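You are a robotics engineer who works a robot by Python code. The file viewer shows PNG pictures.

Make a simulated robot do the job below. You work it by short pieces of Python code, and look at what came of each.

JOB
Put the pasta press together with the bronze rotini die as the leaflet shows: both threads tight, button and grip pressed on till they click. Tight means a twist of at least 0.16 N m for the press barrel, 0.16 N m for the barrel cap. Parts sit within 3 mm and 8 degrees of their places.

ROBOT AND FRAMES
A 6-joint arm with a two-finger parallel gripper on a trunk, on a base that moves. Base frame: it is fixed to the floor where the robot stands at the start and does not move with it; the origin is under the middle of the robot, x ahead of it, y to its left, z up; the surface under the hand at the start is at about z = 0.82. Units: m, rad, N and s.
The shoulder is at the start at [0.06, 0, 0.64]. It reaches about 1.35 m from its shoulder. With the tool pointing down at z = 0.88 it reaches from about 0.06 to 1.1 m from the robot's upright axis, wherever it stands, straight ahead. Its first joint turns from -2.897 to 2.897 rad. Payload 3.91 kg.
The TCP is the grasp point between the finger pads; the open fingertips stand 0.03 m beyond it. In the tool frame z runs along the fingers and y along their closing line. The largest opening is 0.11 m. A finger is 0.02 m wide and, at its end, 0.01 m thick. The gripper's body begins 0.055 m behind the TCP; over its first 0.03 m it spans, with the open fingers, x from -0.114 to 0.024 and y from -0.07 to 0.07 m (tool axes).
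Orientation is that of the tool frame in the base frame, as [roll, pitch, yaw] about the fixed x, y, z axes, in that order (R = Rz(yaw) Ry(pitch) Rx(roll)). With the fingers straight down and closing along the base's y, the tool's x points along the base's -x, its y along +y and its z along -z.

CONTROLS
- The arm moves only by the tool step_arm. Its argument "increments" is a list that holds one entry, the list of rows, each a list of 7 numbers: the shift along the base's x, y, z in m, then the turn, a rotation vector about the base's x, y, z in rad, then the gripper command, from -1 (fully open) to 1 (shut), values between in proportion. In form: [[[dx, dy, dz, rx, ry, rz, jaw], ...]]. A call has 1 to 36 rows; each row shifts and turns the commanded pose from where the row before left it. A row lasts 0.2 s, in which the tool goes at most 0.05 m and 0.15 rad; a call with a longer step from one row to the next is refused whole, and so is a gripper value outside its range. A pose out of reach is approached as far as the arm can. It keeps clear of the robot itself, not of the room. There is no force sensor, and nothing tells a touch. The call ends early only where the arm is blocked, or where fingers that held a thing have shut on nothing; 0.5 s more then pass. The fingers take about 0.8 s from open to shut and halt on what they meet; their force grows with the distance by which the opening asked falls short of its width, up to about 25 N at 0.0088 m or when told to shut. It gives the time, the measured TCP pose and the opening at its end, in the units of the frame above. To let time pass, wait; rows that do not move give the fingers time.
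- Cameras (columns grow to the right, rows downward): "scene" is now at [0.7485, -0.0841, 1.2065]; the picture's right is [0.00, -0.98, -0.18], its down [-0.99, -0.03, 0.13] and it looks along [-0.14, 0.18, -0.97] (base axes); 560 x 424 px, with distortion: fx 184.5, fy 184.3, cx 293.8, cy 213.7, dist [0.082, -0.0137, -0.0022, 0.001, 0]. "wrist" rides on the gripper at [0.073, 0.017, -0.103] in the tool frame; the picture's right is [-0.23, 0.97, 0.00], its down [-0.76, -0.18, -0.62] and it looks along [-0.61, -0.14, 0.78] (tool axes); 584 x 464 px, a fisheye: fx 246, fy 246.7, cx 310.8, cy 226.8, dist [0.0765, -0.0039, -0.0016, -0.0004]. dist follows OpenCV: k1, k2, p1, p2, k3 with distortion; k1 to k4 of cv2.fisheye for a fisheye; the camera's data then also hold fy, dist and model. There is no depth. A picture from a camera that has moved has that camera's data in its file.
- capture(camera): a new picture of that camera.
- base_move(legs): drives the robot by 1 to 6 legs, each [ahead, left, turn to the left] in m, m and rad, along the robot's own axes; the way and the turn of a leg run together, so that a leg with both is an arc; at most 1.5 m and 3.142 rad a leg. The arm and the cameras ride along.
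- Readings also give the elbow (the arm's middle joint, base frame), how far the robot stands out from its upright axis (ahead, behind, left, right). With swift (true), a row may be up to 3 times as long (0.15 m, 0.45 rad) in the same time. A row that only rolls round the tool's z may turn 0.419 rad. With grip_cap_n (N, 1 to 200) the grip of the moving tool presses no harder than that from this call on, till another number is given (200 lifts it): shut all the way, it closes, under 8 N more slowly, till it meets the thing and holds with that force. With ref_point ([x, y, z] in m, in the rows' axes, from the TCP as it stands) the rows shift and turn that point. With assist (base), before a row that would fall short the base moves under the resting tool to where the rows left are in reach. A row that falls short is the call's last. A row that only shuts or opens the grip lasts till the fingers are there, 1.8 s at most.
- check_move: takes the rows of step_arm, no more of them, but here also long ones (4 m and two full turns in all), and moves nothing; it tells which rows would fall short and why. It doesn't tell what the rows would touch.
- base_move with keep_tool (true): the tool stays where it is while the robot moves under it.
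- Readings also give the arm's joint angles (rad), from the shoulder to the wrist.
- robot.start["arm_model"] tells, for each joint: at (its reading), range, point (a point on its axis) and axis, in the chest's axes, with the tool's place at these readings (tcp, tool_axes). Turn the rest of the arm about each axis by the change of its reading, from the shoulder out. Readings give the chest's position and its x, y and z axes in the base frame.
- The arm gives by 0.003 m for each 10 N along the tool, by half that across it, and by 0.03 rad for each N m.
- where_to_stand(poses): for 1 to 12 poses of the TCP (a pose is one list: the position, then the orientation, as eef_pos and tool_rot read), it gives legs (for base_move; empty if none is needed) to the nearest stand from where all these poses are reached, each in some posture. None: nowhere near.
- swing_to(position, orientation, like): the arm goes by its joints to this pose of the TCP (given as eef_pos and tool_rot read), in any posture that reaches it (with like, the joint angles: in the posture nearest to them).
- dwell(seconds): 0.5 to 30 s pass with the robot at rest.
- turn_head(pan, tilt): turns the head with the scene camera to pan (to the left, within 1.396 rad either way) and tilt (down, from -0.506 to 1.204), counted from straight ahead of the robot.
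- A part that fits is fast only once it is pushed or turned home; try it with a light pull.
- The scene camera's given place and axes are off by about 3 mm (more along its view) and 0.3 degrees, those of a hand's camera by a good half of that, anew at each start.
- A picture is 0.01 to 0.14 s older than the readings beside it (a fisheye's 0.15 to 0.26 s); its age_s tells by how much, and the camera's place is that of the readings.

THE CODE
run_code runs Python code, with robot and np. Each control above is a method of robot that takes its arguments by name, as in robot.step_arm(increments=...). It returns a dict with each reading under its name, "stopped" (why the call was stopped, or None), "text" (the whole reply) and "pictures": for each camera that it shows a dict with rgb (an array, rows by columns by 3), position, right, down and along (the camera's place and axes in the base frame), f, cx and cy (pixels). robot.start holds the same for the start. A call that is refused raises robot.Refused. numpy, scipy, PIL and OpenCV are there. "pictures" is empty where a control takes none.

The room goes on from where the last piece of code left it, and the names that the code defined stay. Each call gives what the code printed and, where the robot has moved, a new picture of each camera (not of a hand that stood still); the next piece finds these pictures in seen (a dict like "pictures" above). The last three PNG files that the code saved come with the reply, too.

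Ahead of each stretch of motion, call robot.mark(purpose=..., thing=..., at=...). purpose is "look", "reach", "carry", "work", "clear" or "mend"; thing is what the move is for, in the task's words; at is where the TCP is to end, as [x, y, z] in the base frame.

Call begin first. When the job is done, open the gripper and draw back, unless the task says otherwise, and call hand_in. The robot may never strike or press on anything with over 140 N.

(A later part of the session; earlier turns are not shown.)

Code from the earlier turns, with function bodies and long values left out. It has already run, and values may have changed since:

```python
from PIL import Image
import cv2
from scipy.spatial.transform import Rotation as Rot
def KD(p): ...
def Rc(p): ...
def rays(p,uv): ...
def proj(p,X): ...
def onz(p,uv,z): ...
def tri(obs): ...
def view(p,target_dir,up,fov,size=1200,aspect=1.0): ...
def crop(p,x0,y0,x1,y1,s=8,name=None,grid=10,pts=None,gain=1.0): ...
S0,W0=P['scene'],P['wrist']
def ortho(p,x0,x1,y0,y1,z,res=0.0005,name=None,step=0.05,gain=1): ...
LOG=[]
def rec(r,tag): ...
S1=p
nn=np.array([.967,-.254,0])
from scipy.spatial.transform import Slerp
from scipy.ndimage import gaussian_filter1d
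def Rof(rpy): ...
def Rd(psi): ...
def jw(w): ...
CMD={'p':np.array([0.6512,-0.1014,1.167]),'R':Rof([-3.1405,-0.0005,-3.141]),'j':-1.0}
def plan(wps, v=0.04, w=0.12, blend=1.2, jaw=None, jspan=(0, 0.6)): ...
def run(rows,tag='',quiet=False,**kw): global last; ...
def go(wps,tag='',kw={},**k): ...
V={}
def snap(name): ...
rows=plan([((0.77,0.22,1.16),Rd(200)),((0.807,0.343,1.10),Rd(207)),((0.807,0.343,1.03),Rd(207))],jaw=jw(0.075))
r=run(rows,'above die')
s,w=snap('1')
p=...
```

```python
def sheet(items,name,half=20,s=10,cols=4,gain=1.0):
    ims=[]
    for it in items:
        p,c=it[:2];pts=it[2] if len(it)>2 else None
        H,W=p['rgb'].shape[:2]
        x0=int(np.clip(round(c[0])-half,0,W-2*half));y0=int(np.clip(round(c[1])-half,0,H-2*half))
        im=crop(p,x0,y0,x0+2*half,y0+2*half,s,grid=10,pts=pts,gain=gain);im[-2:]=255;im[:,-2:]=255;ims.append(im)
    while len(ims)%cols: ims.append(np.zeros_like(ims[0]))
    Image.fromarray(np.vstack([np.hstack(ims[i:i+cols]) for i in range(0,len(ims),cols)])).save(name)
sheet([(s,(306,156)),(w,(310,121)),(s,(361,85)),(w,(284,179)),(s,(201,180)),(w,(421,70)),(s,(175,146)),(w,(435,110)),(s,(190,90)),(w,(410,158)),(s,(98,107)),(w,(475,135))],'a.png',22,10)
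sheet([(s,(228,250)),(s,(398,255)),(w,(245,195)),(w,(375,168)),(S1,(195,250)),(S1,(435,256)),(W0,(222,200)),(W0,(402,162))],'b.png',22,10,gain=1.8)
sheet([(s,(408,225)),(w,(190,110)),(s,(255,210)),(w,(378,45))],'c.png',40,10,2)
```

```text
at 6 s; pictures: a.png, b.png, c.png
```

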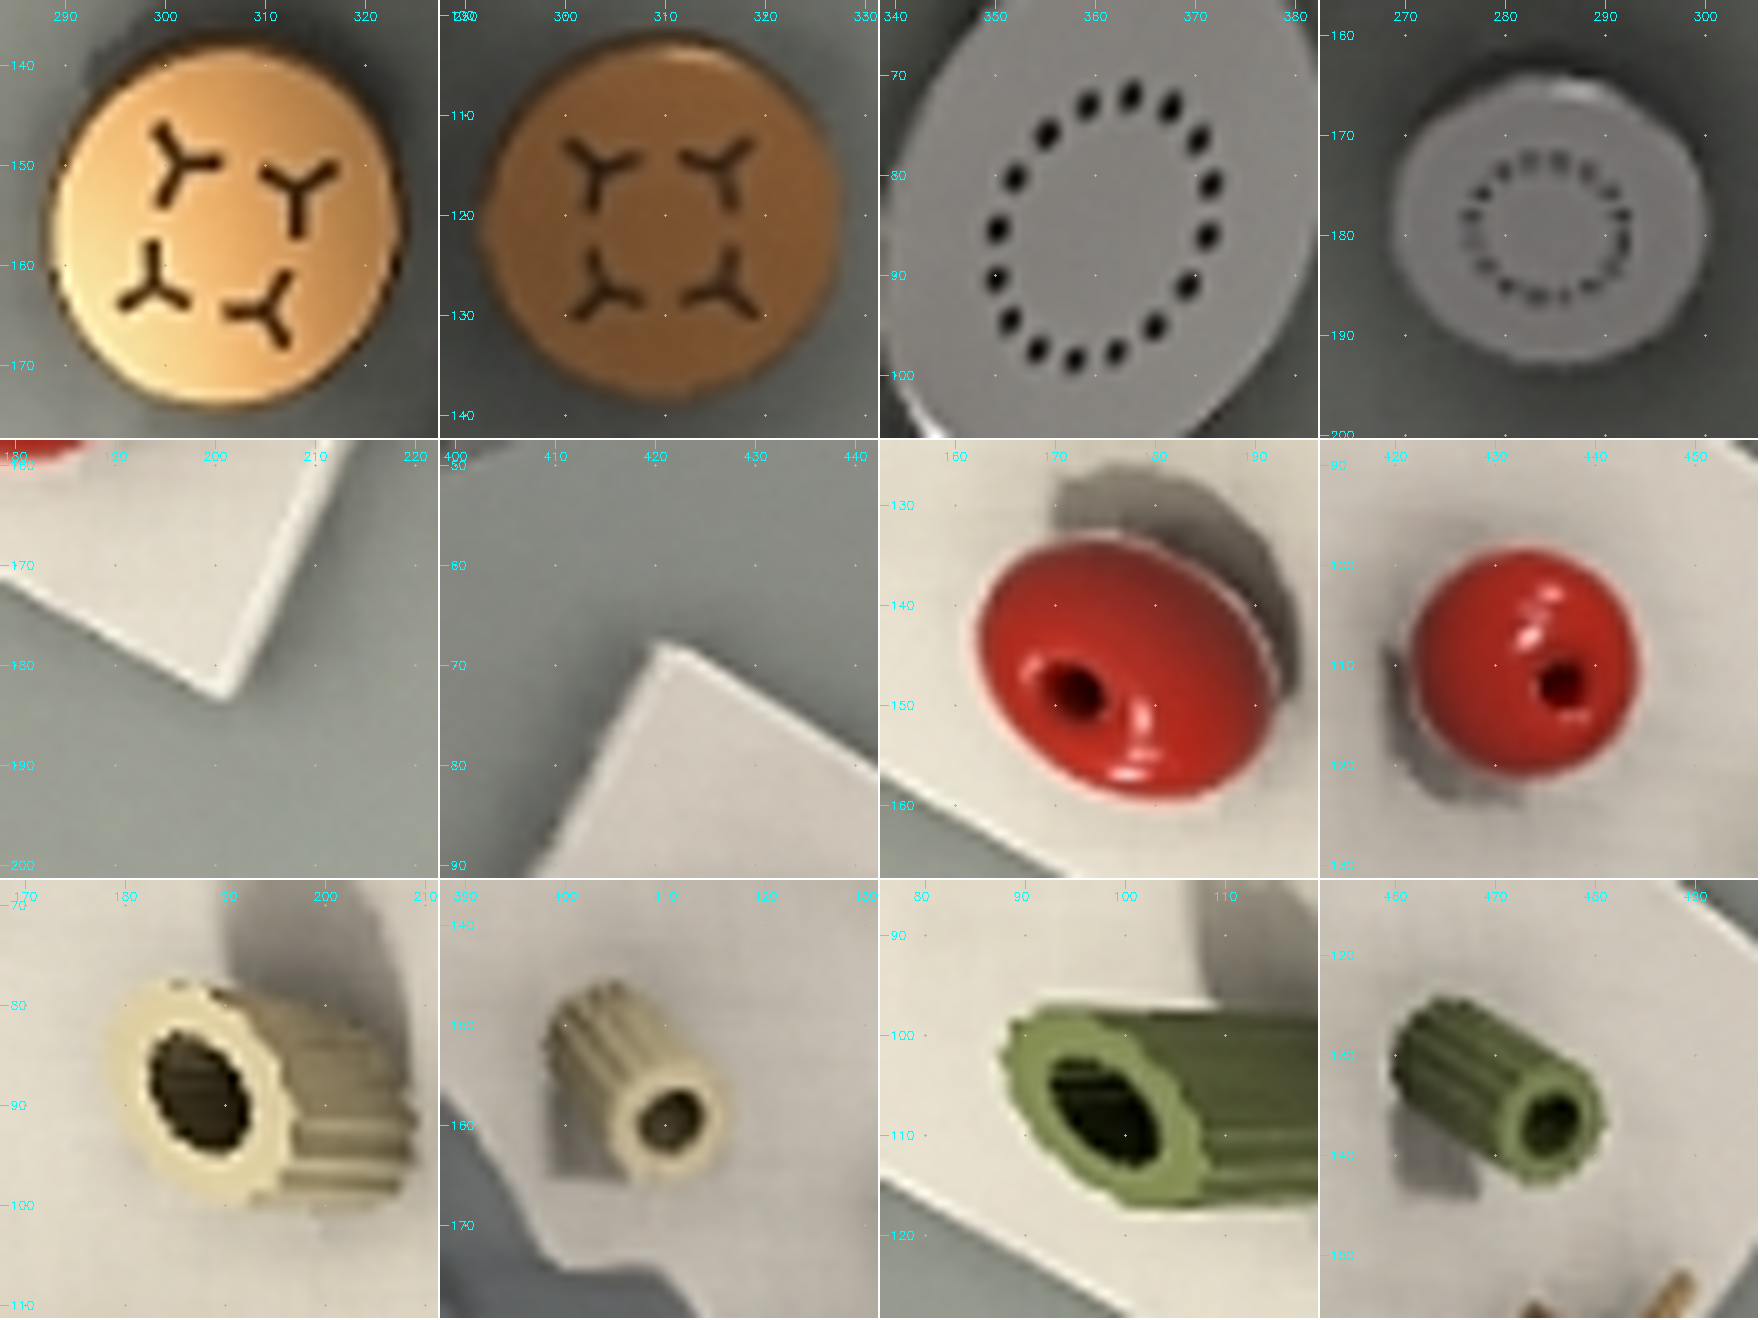

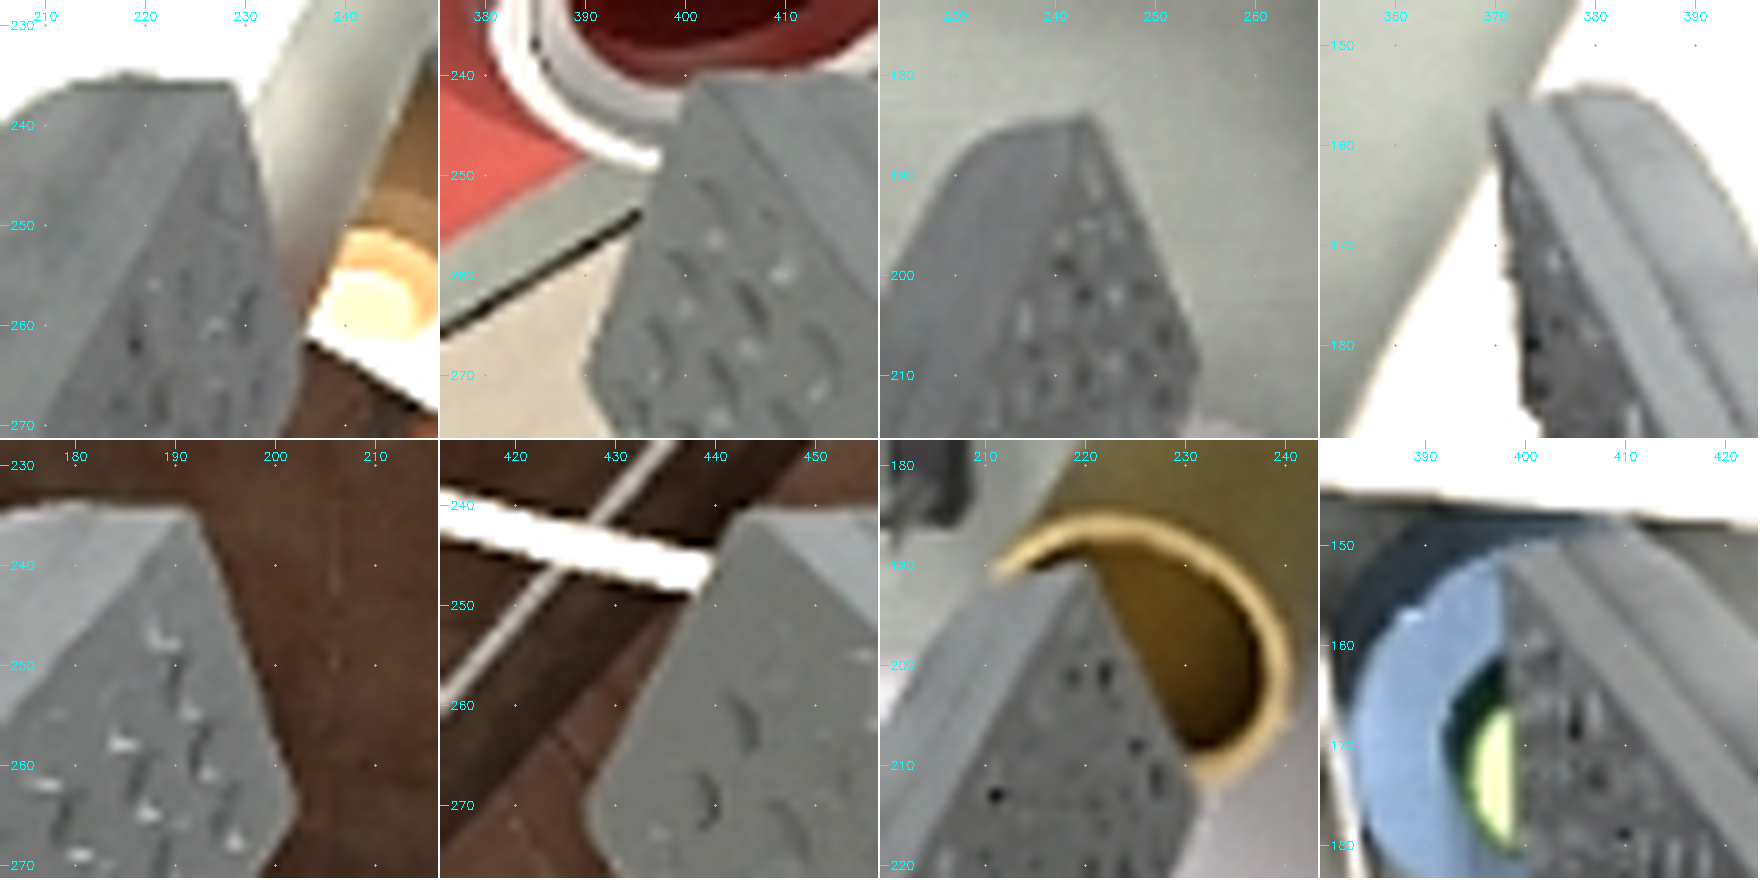

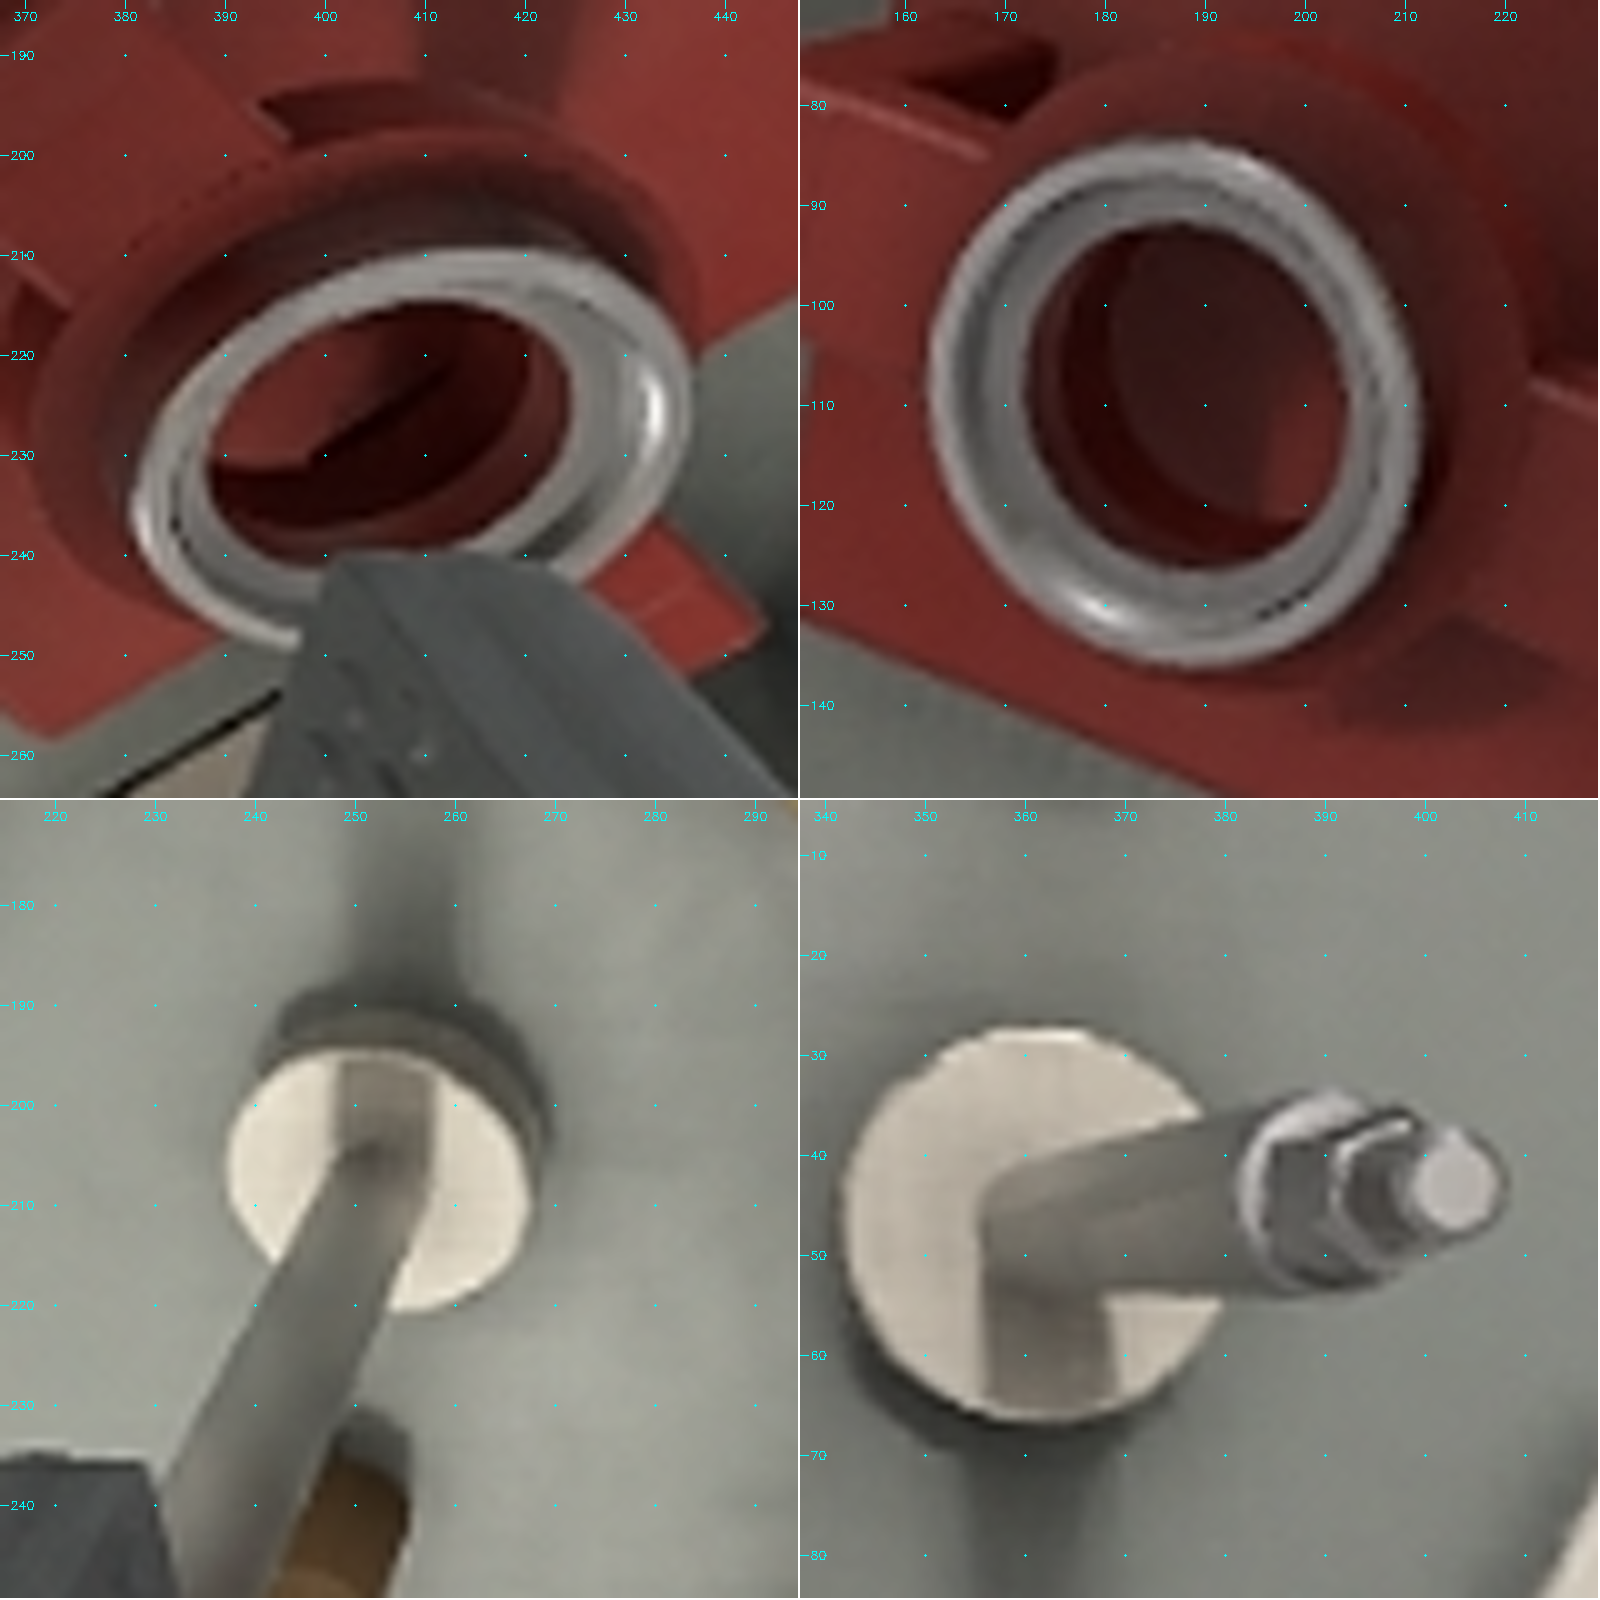

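```python
from scipy.optimize import least_squares
from scipy import ndimage as ndi
V['0b']={'s':S1,'w':None,'p':np.array([0.6513,-0.1016,1.1669]),'R':Rof([-3.14,-0.002,-3.141]),'open':.1101}
def blob(p,c,rad=6,dark=True):
    g=p['rgb'].astype(float).max(2) ; k=8
    x0,y0=int(round(c[0]))-rad,int(round(c[1]))-rad
    g=cv2.resize(g[y0:y0+2*rad+1,x0:x0+2*rad+1],None,fx=k,fy=k,interpolation=cv2.INTER_CUBIC)
    if not dark:g=255-g
    cx,cy=int((c[0]-x0+.5)*k),int((c[1]-y0+.5)*k)
    lo=g[cy-8:cy+9,cx-8:cx+9].min()
    # highest closed level
    best=None
    for th in np.arange(max(lo,g[cy,cx])+2,255,2):
        L,n=ndi.label(g<th);m=L==L[cy,cx]
        if m[0].any() or m[-1].any() or m[:,0].any() or m[:,-1].any():break
        best=th
    th=max((lo+best)/2+.1*(best-lo),g[cy,cx]+1);L,n=ndi.label(g<th);m=L==L[cy,cx]
    yy,xx=np.nonzero(m);return (x0+(xx.mean()+.5)/k-.5,y0+(yy.mean()+.5)/k-.5)
OBS=[] # name,view,cam,uv,sigma
def ob(n,v,c,uv,rad=0,sg=.3):
    if rad: uv=blob(V[v][c],uv,rad)
    OBS[:]=[o for o in OBS if o[:3]!=(n,v,c)]
    OBS.append((n,v,c,np.array(uv,float),sg))
for a in [('cap','0','s',(172.7,244.8),6),('cap','0','w',(505.2,60.5),7),('cap','1','s',(296.5,278.5),7),('cap','0b','s',(108,152.7),8),
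 ('grey','0','s',(134,117.6)),('grey','0','w',(511,180.8),0,.5),('grey','1','s',(360.8,86.0)),('grey','1','w',(284.1,179.4)),
 ('cuc','0','s',(48,120.8),4),('cuc','0','w',(570,172),3),
 ('tom','0','s',(73.3,185.7),3),('tom','1','s',(172,148.8),6),('tom','1','w',(436.6,111.7),5),
 ('cream','0','s',(68.2,154.7),4),('cream','0','w',(567.5,149.7),3),('cream','1','s',(187.5,89),9),('cream','1','w',(410.5,159.6),6),
 ('green','0','s',(45.2,181.3),4),('green','1','s',(98,107.7),9),('green','1','w',(475.6,136.8),6),
 ('orange','0','s',(65,122),4),('orange','0','w',(558.5,174),3),
 ('blue','0','s',(340.5,177),4),('blue','0','w',(322.7,164),4),('blue','0b','s',(309,50.5),6),('blue','1','s',(539,305),5,.6),
 ('crank','0','s',(480,222.7),7),('crank','0','w',(200,151.7),5),('crank','0b','s',(443,113),7),
 ('y1','1','s',(301.6,150)),('y2','1','s',(313.2,152.8)),('y3','1','s',(310,164.7)),('y4','1','s',(298.9,162.3)),
 ('y1','1','w',(315.9,127.4)),('y2','1','w',(303.9,127.7)),('y3','1','w',(303.4,115.4)),('y4','1','w',(315.6,115.3)),
 ('y1','0','s',(130,157.2)),('y4','0','s',(133,164)),('y3','0','s',(138.1,161.7)),
 ('lsL','0','s',(231.8,191.3),0,.5),('lsL','0b','s',(165.7,75),0,.5),('lsL','1','w',(148,42.5),0,.5)]:
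    try: ob(*a)
    except Exception as e: print(a,e)
# finger corners: view,cam,sx,sy,uv
FO=[('1','s',-1,1,(228.9,235.9)),('1','s',1,1,(235.8,265.5)),('1','s',-1,-1,(400.5,240.2)),('1','s',1,-1,(389.7,269.5)),
    ('1','w',1,-1,(243.3,183.9)),('1','w',-1,-1,(254.7,208.8)),('1','w',1,1,(369.5,156.5)),
    ('0b','s',-1,1,(191.8,234.5)),('0b','s',1,1,(202.4,264.5)),('0b','s',-1,-1,(442.5,240.5)),('0b','s',1,-1,(426.5,270.7)),
    ('0','w',1,-1,(220,189.3)),('0','w',-1,-1,(232,213.5)),('0','w',1,1,(397.3,151.3))]
def nom(v,c):
    Rm=V[v]['R'].as_matrix();p=V[v][c];return (p['position']-V[v]['p'])@Rm, Rot.from_matrix(Rm.T@Rc(p))
NOM={'s':nom('0b','s'),'w':nom('0','w'),'s0':nom('0','s')}
CAL={'s':np.zeros(6),'w':np.zeros(6),'s0':np.zeros(6),'f':np.array([.01,0,.03]),'v':{}}
def camT(v,c,cal=None):
    cal=cal or CAL
    k='s0' if (v,c)==('0','s') else c
    t,R=NOM[k];x=cal[c]+(cal['s0'] if k=='s0' else 0)
    return t+R.apply(x[:3]),R*Rot.from_rotvec(x[3:])
def mk(p,t,R):
    q=dict(p);M=R.as_matrix();q.update(position=t,right=M[:,0],down=M[:,1],along=M[:,2]);return q
def pose(v,cal=None):
    cal=cal or CAL;x=cal['v'].get(v,np.zeros(6));return V[v]['p']+x[:3],Rot.from_rotvec(x[3:])*V[v]['R']
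def ct(v,c,cal=None): return mk(V[v][c],*camT(v,c,cal))
def cw(v,c,cal=None):
    t,R=camT(v,c,cal);p,Q=pose(v,cal);return mk(V[v][c],p+Q.apply(t),Q*R)
PT={}
def BA(verbose=True):
    names=sorted({o[0] for o in OBS if sum(q[0]==o[0] for q in OBS)>1});vs=sorted({o[1] for o in OBS})
    X0=[tri([(cw(o[1],o[2]),o[3]) for o in OBS if o[0]==n])[0] for n in names]
    x0=np.r_[CAL['s'],CAL['w'],CAL['s0'],CAL['f'],np.concatenate([CAL['v'].get(v,np.zeros(6)) for v in vs]),np.ravel(X0)]
    G={}
    for o in OBS:
        if o[0] in names:G.setdefault((o[1],o[2]),[]).append(o)
    GF={}
    for o in FO: GF.setdefault((o[0],o[1]),[]).append(o)
    def un(x):
        cal={'s':x[:6],'w':x[6:12],'s0':x[12:18],'f':x[18:21],'v':{v:x[21+6*i:27+6*i] for i,v in enumerate(vs)}}
        return cal,dict(zip(names,x[21+6*len(vs):].reshape(-1,3)))
    def f(x,show=False):
        cal,pt=un(x);r=[cal['s']/[.003,.003,.005,.005,.005,.005],cal['w']/[.002,.002,.003,.003,.003,.003],cal['s0']/([.0004]*3+[.002]*3),(cal['f']-[.01,0,.03])/[.002,.0005,.001]]
        for v in vs:r.append(cal['v'][v]/([.0004]*3+[.0012]*3))
        for (v,c),os in G.items():
            e=proj(cw(v,c,cal),[pt[o[0]] for o in os])-np.array([o[3] for o in os]);r.append((e/np.array([[o[4]] for o in os])).ravel())
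            if show:print(v,c,'rms %.2f'%np.sqrt((e**2).mean()),[(o[0],np.round(q,1)) for o,q in zip(os,e) if np.abs(q).max()>.7])
        for (v,c),os in GF.items():
            a,d,z=cal['f'];e=proj(ct(v,c,cal),[(o[2]*a,o[3]*(V[v]['open']/2+d),z) for o in os])-np.array([o[4] for o in os]);r.append(e.ravel()/.5)
            if show:print('F',v,c,np.round(e.ravel(),1))
        return np.concatenate(r)
    so=least_squares(f,x0,x_scale=.001,loss='soft_l1',f_scale=2,max_nfev=25);cal,pt=un(so.x);CAL.update(cal);PT.update(pt)
    if verbose:
        f(so.x,True);sd=np.sqrt(np.diag(np.linalg.inv(so.jac.T@so.jac)))
        print('s',cal['s']*1e3,'+-',sd[:6]*1e3);print('w',cal['w']*1e3,'+-',sd[6:12]*1e3);print('f',cal['f']*1e3)
        for v in vs:print(v,np.round(cal['v'][v]*1e3,2))
        print(pt)
BA()
```

```text
0 s rms 0.15 []
0 w rms 0.27 [('grey', array([0.4, 0.8]))]
1 s rms 0.15 []
0b s rms 0.16 []
1 w rms 0.11 []
F 1 s [ 0.2 -0.5 -0.3 -0.5 -0.  -0.7 -0.3  0.3]
F 1 w [ 0.5 -0.1 -0.2 -0.4 -0.3 -0. ]
F 0b s [ 0.1  0.3 -0.2  0.  -0.   0.2  0.   0.9]
F 0 w [-0.1  0.6 -0.3 -0.   0.1  0.1]
s [-2.5391 -2.7414  0.1718  0.2267  6.3216  3.5175] +- [0.227  0.5493 0.8531 2.4968 1.6732 1.266 ]
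w [ 3.4146  2.1595  1.5374 -0.8248  0.38    3.4817] +- [0.3024 0.6818 0.9364 2.2547 1.4641 1.433 ]
f [ 9.5545  0.8182 29.4091]
0 [ 0.03  0.01 -0.05  0.05 -0.11 -0.07]
0b [-0.11  0.02  0.13  0.01  0.25 -0.3 ]
1 [ 0.08 -0.03 -0.08  0.3  -0.16  0.77]
{'blue': array([ 0.7707, -0.1043,  0.8484]), 'cap': array([0.6234, 0.2612, 0.8472]), 'crank': array([ 0.6901, -0.3293,  0.8342]), 'cream': array([0.818 , 0.4771, 0.8559]), 'cuc': array([0.8916, 0.5324, 0.843 ]), 'green': array([0.7609, 0.55  , 0.8558]), 'grey': array([0.8964, 0.3299, 0.8342]), 'lsL': array([0.7439, 0.1268, 0.8229]), 'orange': array([0.8826, 0.4668, 0.8569]), 'tom': array([0.7523, 0.4854, 0.8515]), 'y1': array([0.8164, 0.3546, 0.8344]), 'y2': array([0.82  , 0.3405, 0.8352]), 'y3': array([0.8056, 0.3366, 0.8342]), 'y4': array([0.8019, 0.3506, 0.8338])}
at 6 s; pictures: none, as the robot has not moved
```

```python
def circ(c,r,a=None,ax=None):
    if a is None:a=np.linspace(0,2*np.pi,72,endpoint=False)
    Pn=np.stack([r*np.cos(a),r*np.sin(a),0*a],1)
    if ax is not None:Pn=Rot.align_vectors([ax],[[0,0,1]])[0].apply(Pn)
    return np.array(c)+Pn
def samp(p,uv):
    im=p['rgb'].astype(np.float32)
    return np.stack([ndi.map_coordinates(im[...,k],[uv[...,1],uv[...,0]],order=3,mode='nearest') for k in range(3)],-1)
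def edges_at(p,u,n,L=3,sign=0,minc=8,chan=None):
    t=np.arange(-L,L+.01,.1);pr=samp(p,u[:,None]+t[None,:,None]*n[:,None])
    g=gaussian_filter1d(pr,4,axis=1,order=1)*10
    if chan is not None: gg=g@np.array(chan,float);gg=gg*sign if sign else np.abs(gg)
    else: gg=np.linalg.norm(g,axis=2)/1.73 if sign==0 else sign*g.mean(2)
    i=gg.argmax(1);ok=(i>2)&(i<len(t)-3)&(gg.max(1)>minc)
    H,W=p['rgb'].shape[:2];ok&=(u[:,0]>2)&(u[:,0]<W-3)&(u[:,1]>2)&(u[:,1]<H-3)
    return (u+t[i][:,None]*n),ok
def cedges(p,c,r,L=3,sign=0,mask=None,ax=None,**k):
    u=proj(p,circ(c,r,ax=ax));tg=np.roll(u,-1,0)-np.roll(u,1,0);n=np.c_[tg[:,1],-tg[:,0]];n/=np.linalg.norm(n,axis=1)[:,None]
    if ((u-u.mean(0))*n).sum()<0:n=-n
    e,ok=edges_at(p,u,n,L,sign,**k)
    if mask is not None: ok&=mask(u[:,0],u[:,1])
    return e[ok]
def cres(p,e,c,r,ax=None):
    ax=np.array([0,0,1.]) if ax is None else ax/np.linalg.norm(ax)
    d=rays(p,e);t=((c-p['position'])@ax)/(d@ax);X=p['position']+d*t[:,None]-c;rr=np.linalg.norm(X,axis=1);U=X/rr[:,None]
    a=proj(p,c+U*r);b=proj(p,c+U*r+np.cross(ax,U)*1e-4)-a;b/=np.linalg.norm(b,axis=1)[:,None]
    return np.abs((e-a)[:,0]*b[:,1]-(e-a)[:,1]*b[:,0])*np.sign(rr-r)
def fitc(ps,c,r,sign=0,masks=None,Ls=(3,2,1.5),fixz=False,fixr=False,name='',ax=None,**k):
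    c=np.array(c,float);masks=masks or [None]*len(ps);z0=c[2];r0=r
    for L in Ls:
        E=[cedges(p,c,r,L,sign,m,ax=ax,**k) for p,m in zip(ps,masks)]
        f=lambda x:np.concatenate([cres(p,e,x[:3],x[3],ax) for p,e in zip(ps,E) if len(e)]+[[(x[2]-z0)*(1e6 if fixz else 0),(x[3]-r0)*(1e6 if fixr else 0)]])
        so=least_squares(f,np.r_[c,r],x_scale=.001,loss='soft_l1',f_scale=.25);c=so.x[:3];r=so.x[3]
    print(name,'c',c,'r %.4f'%r,'med px %.2f'%np.median(np.abs(so.fun)),[len(e) for e in E])
    return c,r,[(p,proj(p,c)[0],proj(p,circ(c,r,ax=ax))) for p in ps]
s1,w1,s0,w0,sb=cw('1','s'),cw('1','w'),cw('0','s'),cw('0','w'),cw('0b','s')
it=[]
c,r,i=fitc([s1,w1],(.811,.3456,.834),.021,name='die',chan=(1,0,-1),sign=-1,minc=3);it+=i;DIE=c
c0=tri([(s1,(407,229.5)),(w1,(187,110))])[0];print(c0)
c,r,i=fitc([s1,w1,s0],c0,.025,name='ring outer',chan=(0,.5,.5),sign=-1,masks=[lambda x,y:(y<238)|(x<396),None,None]);it+=i;RING=c
c,r,i=fitc([s1,w1],c-[0,0,.004],.017,name='ring hole',chan=(0,.5,.5),sign=1,masks=[lambda x,y:(y<238)&((x>412)|(y>230)),None]);it+=i
c0=tri([(s1,(252,207)),(w1,(361,47))])[0]
c,r,i=fitc([s1,w1],c0,.021,name='piston',sign=-1,minc=15);it+=i;PIS=c
c0=tri([(s0,(493,182)),(sb,(475,46))])[0]
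c0=onz(s0,(492,182),.92)[0];print(c0)
c,r,i=fitc([s0,sb,w0],c0,.023,name='barrel inner',sign=1,Ls=(5,3,2),masks=[None,None,lambda x,y:(x-220)>(y-189)*.5]);it+=i;BAR=c
sheet(it,'a.png',45,5)
```

```text
die c [0.8108 0.3456 0.8326] r 0.0218 med px 0.10 [72, 72]
[0.805  0.2207 0.8978]
ring outer c [0.805  0.2211 0.9005] r 0.0265 med px 0.11 [56, 72, 72]
ring hole c [0.8049 0.221  0.8964] r 0.0179 med px 0.10 [34, 72]
piston c [0.7125 0.3802 0.8352] r 0.0217 med px 0.10 [63, 61]
[ 0.7555 -0.2775  0.92  ]
barrel inner c [ 0.7553 -0.2722  0.9284] r 0.0228 med px 0.20 [72, 72, 37]
at 6 s; pictures: a.png
```

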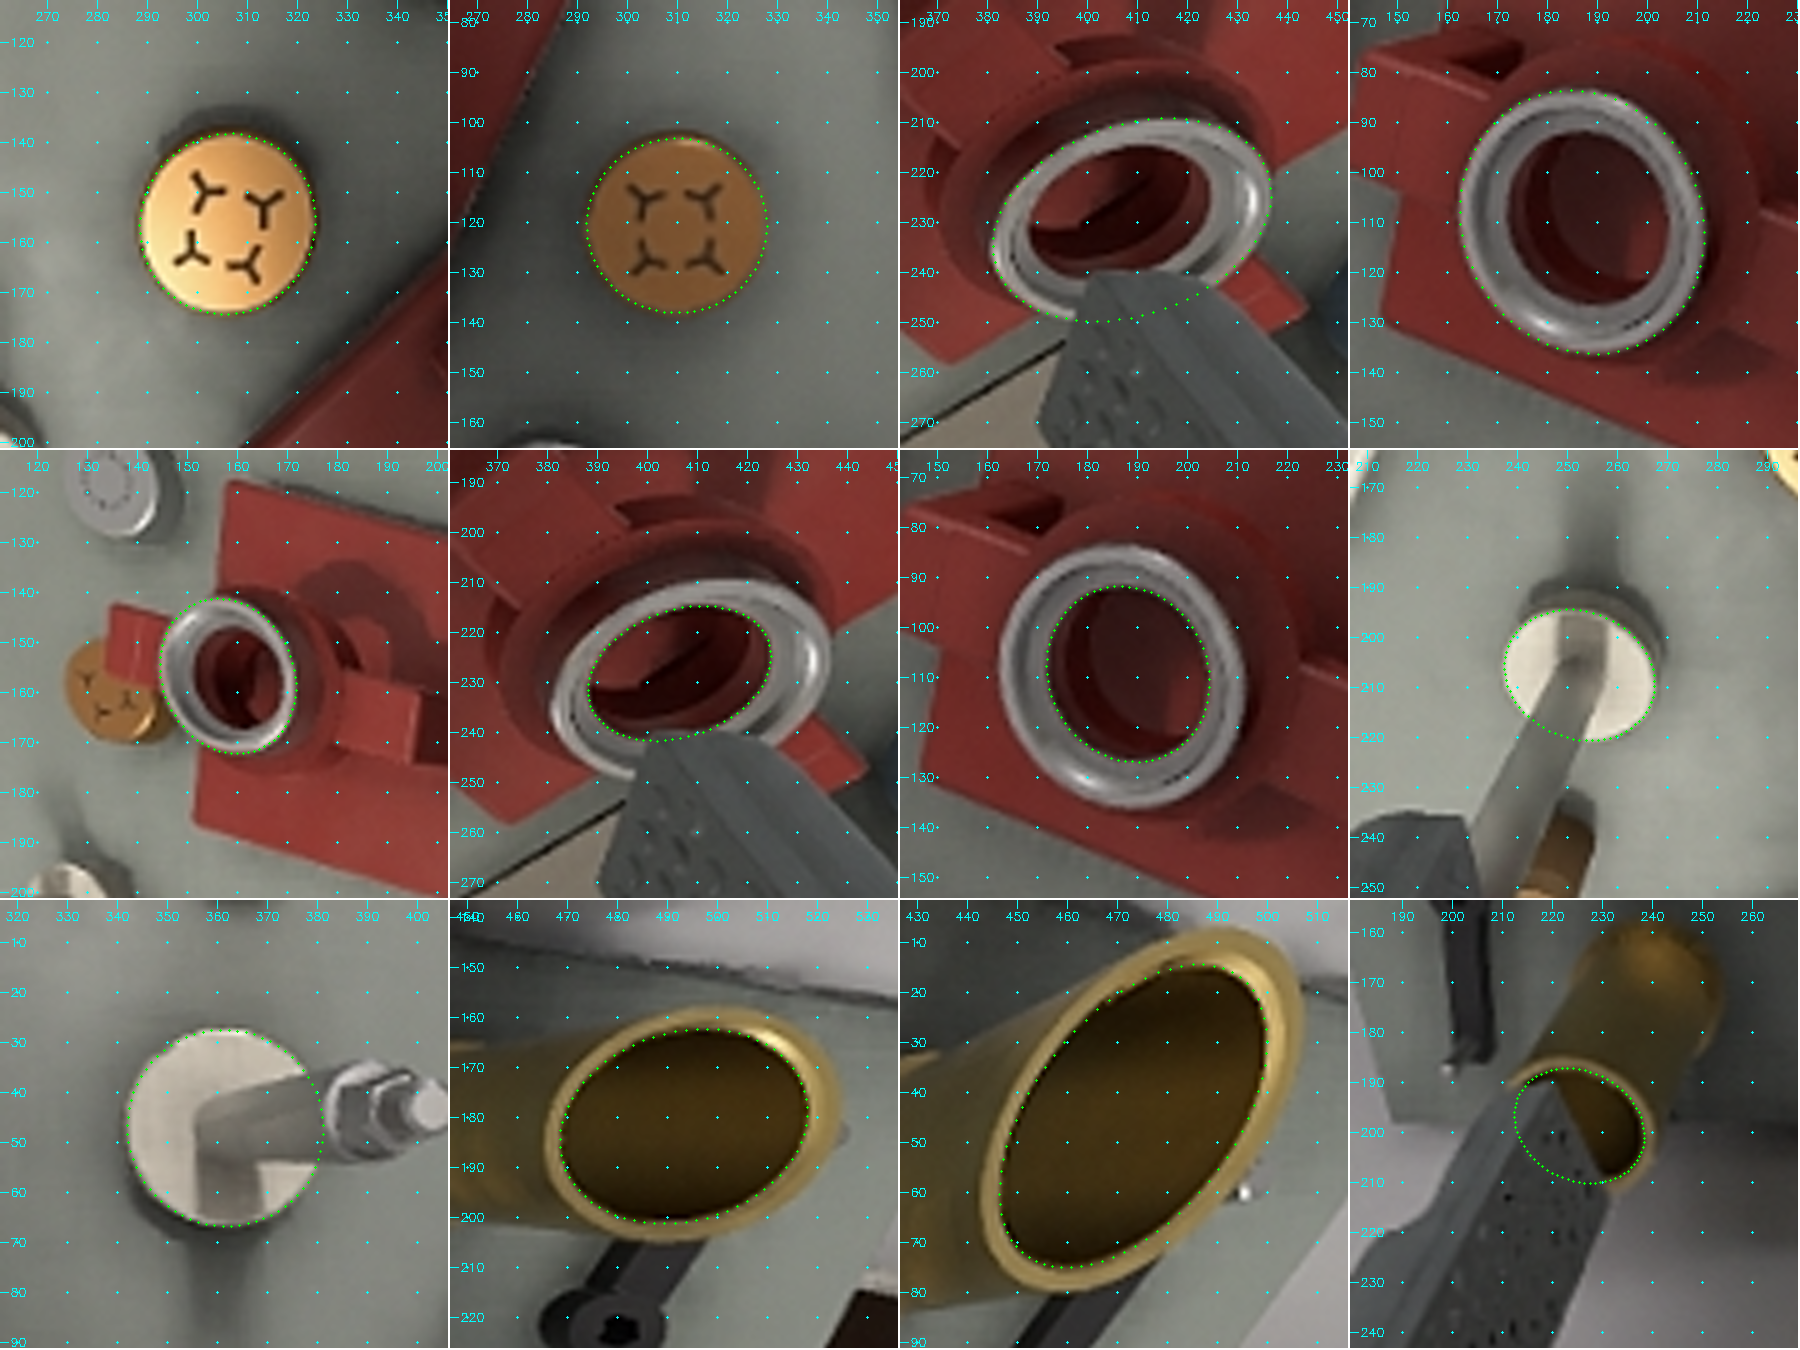

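```python
r=go([((0.811,0.345,0.99),Rd(222)),((0.811,0.345,0.882),Rd(222),.03)],'over die',jaw=jw(0.064))
s,w=snap('2')
def auto(v,spec):
    for n,c,rad in spec:
        try:
            u=proj(cw(v,c),PT[n])[0];ob(n,v,c,u,rad);print(n,c,np.round(u,1),np.round(OBS[-1][3]-u,2))
        except Exception as e:print(n,c,'fail')
def show(v,name='a.png',extra=()):
    ims=[]
    for c in 'sw':
        p=cw(v,c);im=crop(p,0,0,560,320,3,grid=40)
        for n,X in PT.items():
            if (X-p['position'])@p['along']<0.3*np.linalg.norm(X-p['position']):continue
            u=(proj(p,X)[0]+.5)*3;cv2.circle(im,tuple(int(a) for a in u),2,(0,255,0),-1);cv2.putText(im,n,(int(u[0])+6,int(u[1])),0,.45,(0,255,0),1)
        for X in extra:
            for u in (proj(p,X)+.5)*3: cv2.circle(im,tuple(int(a) for a in u),1,(255,0,255),-1)
        ims.append(im)
    Image.fromarray(np.vstack(ims)).save(name)
show('2',extra=[circ((.811,.3456,.8335),.0218),circ(RING,.0265)])
```

```text
over die t 8.0 pos [0.8092, 0.3444, 0.8832] rot [-3.138, 0.003, -2.412] open 0.0641 err mm [-1.8 -0.6  1.2] mrad [-0.7 -4.6 -3.5] stopped None
at 8 s; pictures: scene, wrist, a.png
```

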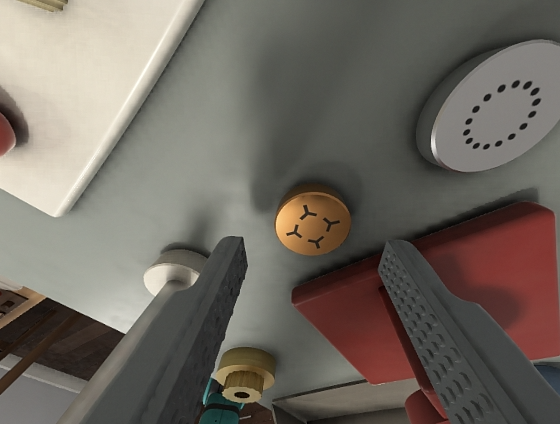

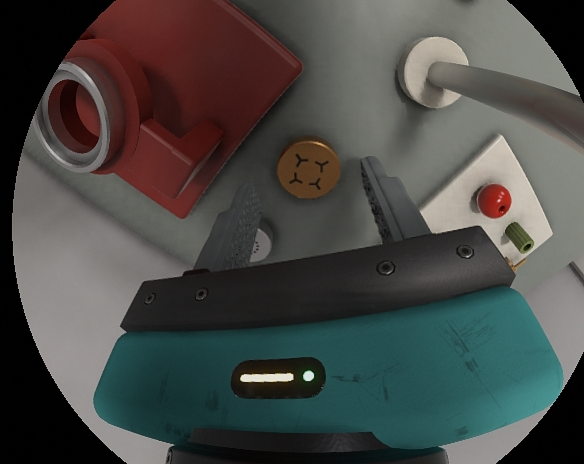

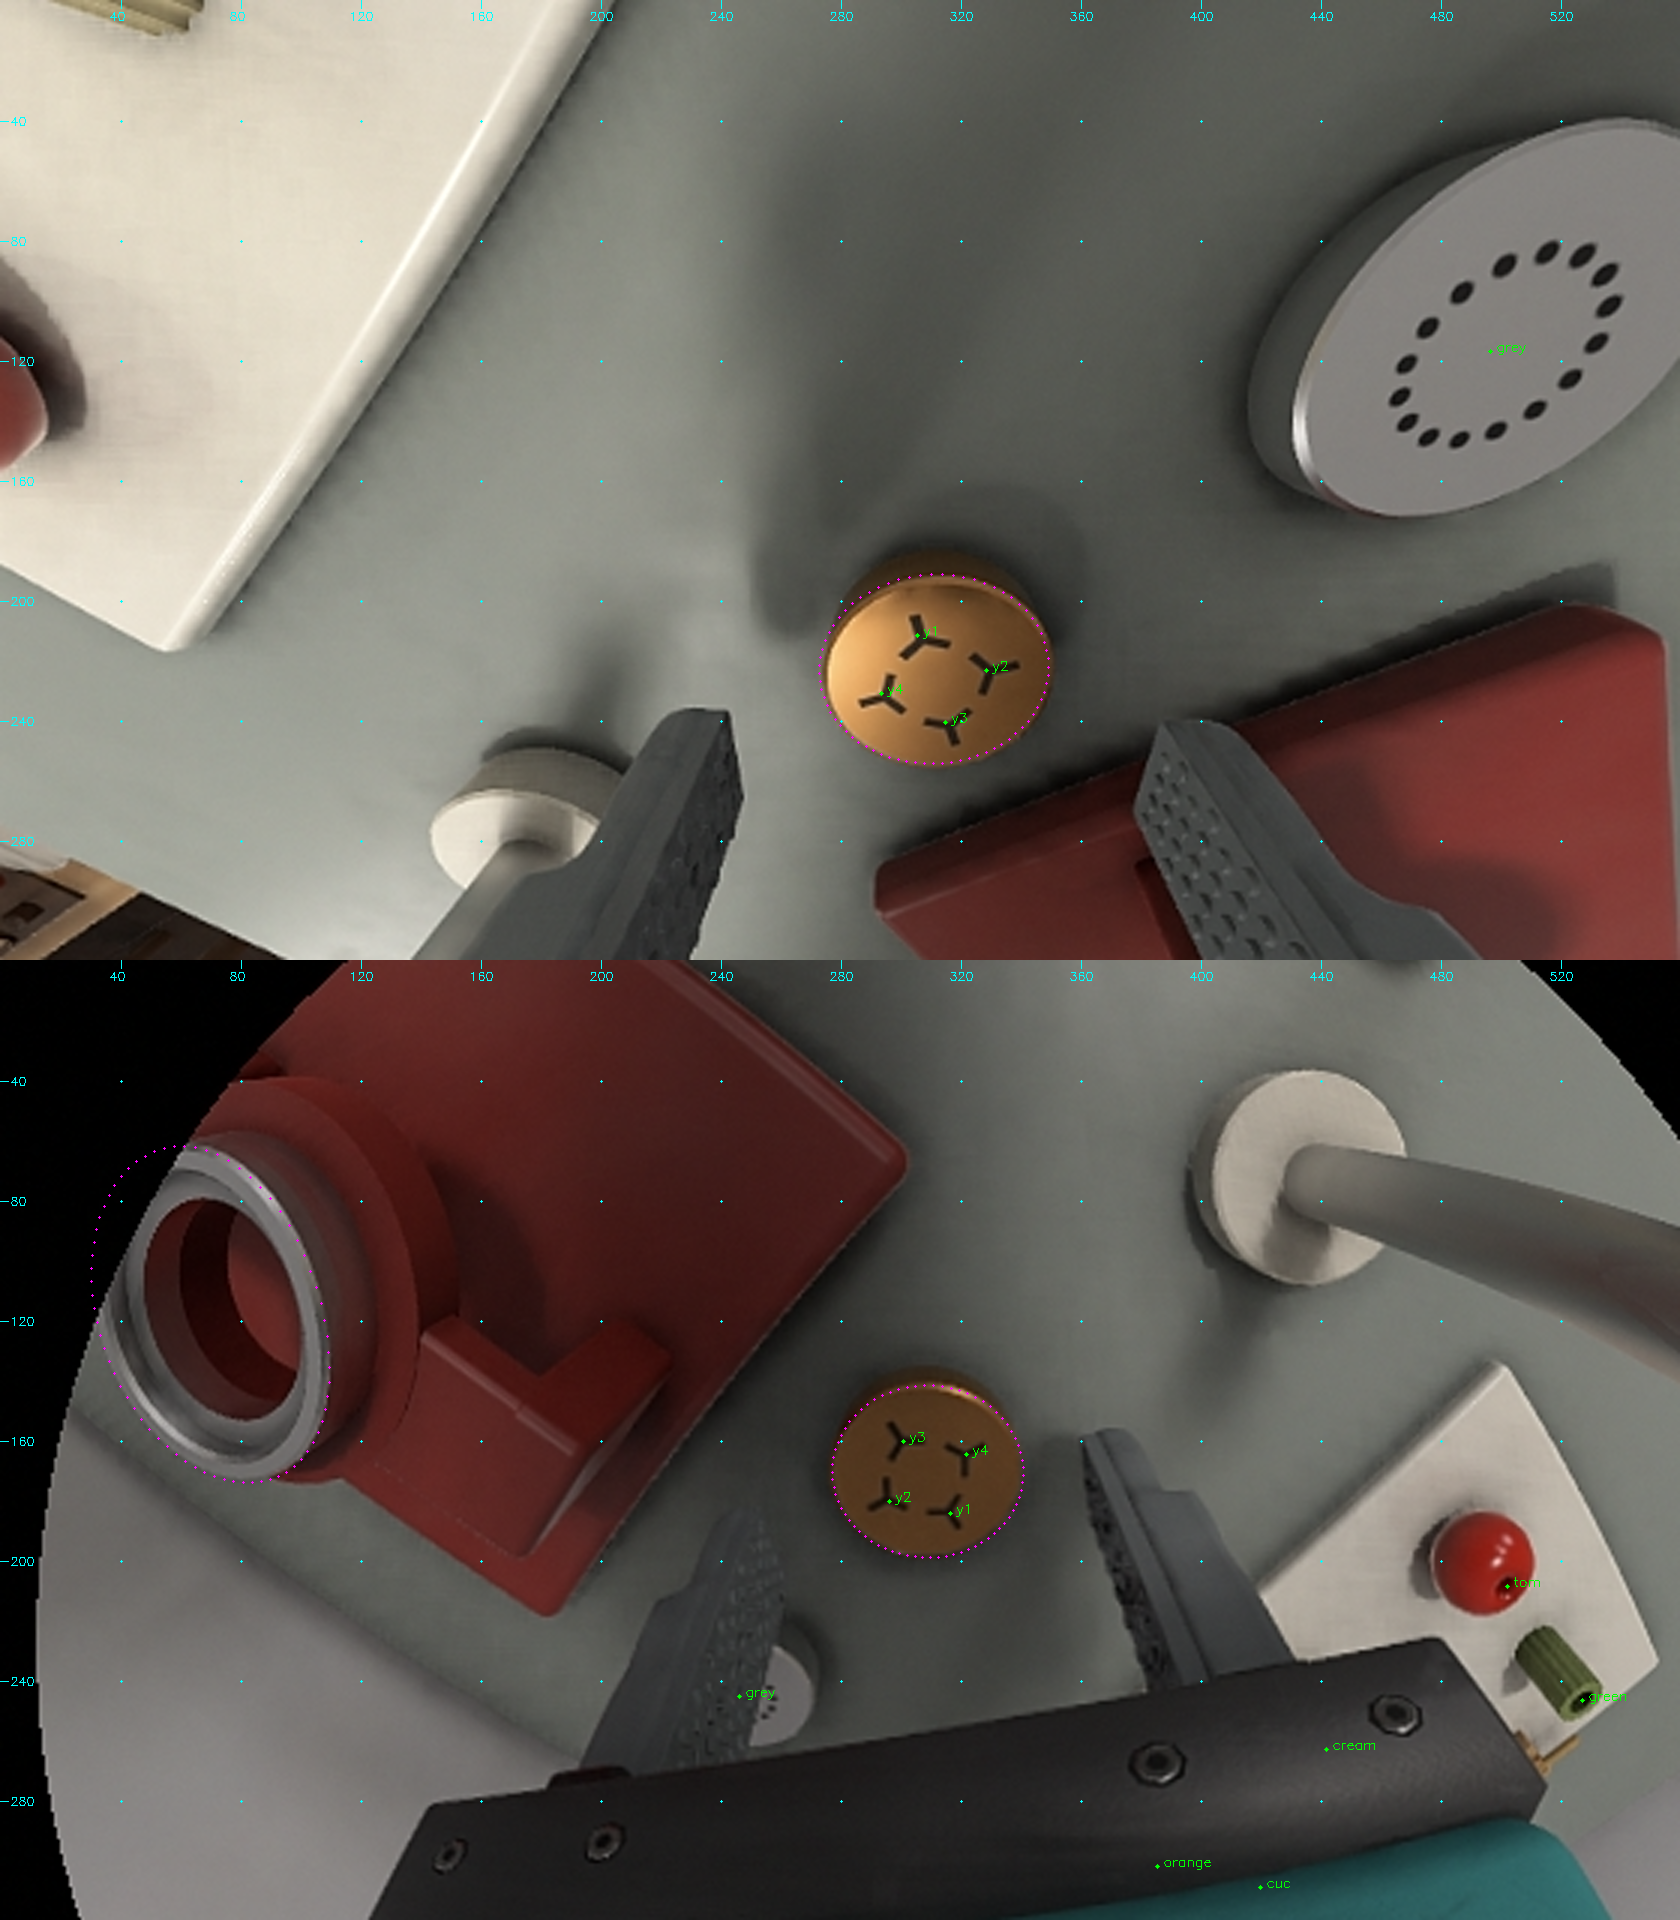

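```python
auto('2',[('y1','s',12),('y2','s',12),('y3','s',11),('y4','s',11),('y1','w',9),('y2','w',9),('y3','w',9),('y4','w',9),('tom','w',6),('green','w',7),('cap','s',11)])
def greyc(v):
    p=cw(v,'s');g=p['rgb'].mean(2);u=proj(p,circ(PT['grey'],.016)).astype(np.int32);m=np.zeros(g.shape,np.uint8);cv2.fillPoly(m,[u],1)
    th=np.median(g[m>0])*.6;L,n=ndi.label((g<th)&(m>0));cs=np.array(ndi.center_of_mass(th-g,L,range(1,n+1)))[:,::-1]
    X=onz(p,cs,PT['grey'][2]);print(n,X.mean(0));return proj(p,X.mean(0))[0]
ob('grey','2','s',greyc('2'));ob('grey','1','s',greyc('1'))
BA()
s2,w2,s1,w1=cw('2','s'),cw('2','w'),cw('1','s'),cw('1','w')
it=[]
DIE=np.mean([PT['y%d'%i] for i in (1,2,3,4)],0);print(DIE)
c,r,i=fitc([s2,w2],DIE-[0,0,.001],.0218,name='die');it+=i
c,r,i=fitc([s1,w1,w2],(.805,.221,.8964),.018,name='ring hole',chan=(0,.5,.5),sign=1,masks=[lambda x,y:(y<238)&((x>412)|(y>230)),None,lambda x,y:(x<70)|(y>135)]);it+=i[2:];HOLE=c
G=PT['grey'];it.append((s2,(450,120),proj(s2,np.r_[circ((G[0],G[1],.82),.022),circ((G[0],G[1],.8335),.022)])))
for p in (s2,w2): it.append((p,proj(p,DIE)[0],proj(p,circ((DIE[0],DIE[1],.82),.022))))
c,r,i=fitc([s1,w1,w2],PIS,.0217,name='piston',sign=-1,minc=15);PIS=c
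for p in (s2,w2): it.append((p,proj(p,PIS)[0],proj(p,np.r_[circ((PIS[0],PIS[1],.82),r),circ(PIS,r)])))
sheet(it,'a.png',45,5)
print(pose('2')[0])
```

```text
y1 s [305.5 211.5] [1.49 0.99]
y2 s [328.3 222.9] [1.88 0.24]
y3 s [314.8 240.3] [1.64 1.1 ]
y4 s [293.3 230.6] [1.45 1.27]
y1 w [316.4 183.9] [-0.64 -0.38]
y2 w [296.1 180. ] [-0.93 -0.98]
y3 w [300.7 160.1] [-0.71 -0.28]
y4 w [321.8 164.4] [-0.6   0.21]
tom w [501.8 208.3] [-0.15 -0.52]
green w [527.  246.4] [-0.22  0.32]
cap s [241.2 394.2] [0.21 0.35]
16 [0.8969 0.3287 0.8342]
16 [0.8965 0.3301 0.8342]
0 s rms 0.18 []
0 w rms 0.29 [('grey', array([0.4, 0.9]))]
1 s rms 0.17 []
0b s rms 0.17 []
1 w rms 0.13 []
2 s rms 0.13 []
2 w rms 0.14 []
F 1 s [ 0.5 -0.5 -0.1 -0.5  0.1 -0.7 -0.2  0.3]
F 1 w [ 0.8 -0.2  0.1 -0.5  0.  -0.1]
F 0b s [ 0.2  0.3 -0.1  0.1  0.2  0.2  0.2  0.8]
F 0 w [ 0.2  0.5 -0.1 -0.2  0.5  0. ]
s [-2.7052 -2.5997  0.3296  1.0771  7.307   3.6439] +- [0.2068 0.5131 0.8311 1.8747 1.5348 1.166 ]
w [ 3.1249  2.2203  1.878  -0.7694  0.8084  3.5746] +- [0.2579 0.6548 0.8534 1.8359 1.3258 1.3517]
f [ 9.5138  0.7112 29.3519]
0 [ 0.04 -0.01  0.    0.05 -0.29 -0.09]
0b [-0.08  0.06  0.16  0.32  0.16 -0.49]
1 [ 0.06 -0.37 -0.04 -0.13 -0.31  0.44]
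2 [-0.03  0.3  -0.12  0.11  0.21  0.34]
{'blue': array([ 0.7708, -0.1044,  0.8488]), 'cap': array([0.6236, 0.2611, 0.847 ]), 'crank': array([ 0.6904, -0.3293,  0.8344]), 'cream': array([0.8181, 0.4763, 0.8562]), 'cuc': array([0.8918, 0.5324, 0.843 ]), 'green': array([0.7613, 0.5489, 0.8563]), 'grey': array([0.8965, 0.3295, 0.8347]), 'lsL': array([0.7441, 0.1266, 0.8231]), 'orange': array([0.8828, 0.4667, 0.857 ]), 'tom': array([0.7524, 0.4848, 0.8515]), 'y1': array([0.8164, 0.354 , 0.8346]), 'y2': array([0.8202, 0.3398, 0.8346]), 'y3': array([0.8058, 0.3361, 0.8346]), 'y4': array([0.8021, 0.3501, 0.8345])}
[0.8111 0.345  0.8346]
die c [0.8111 0.345  0.8331] r 0.0218 med px 0.31 [71, 58]
ring hole c [0.8054 0.2203 0.8951] r 0.0179 med px 0.20 [36, 72, 51]
piston c [0.7129 0.3796 0.8352] r 0.0216 med px 0.11 [63, 61, 61]
[0.8092 0.3447 0.8831]
at 8 s; pictures: a.png
```

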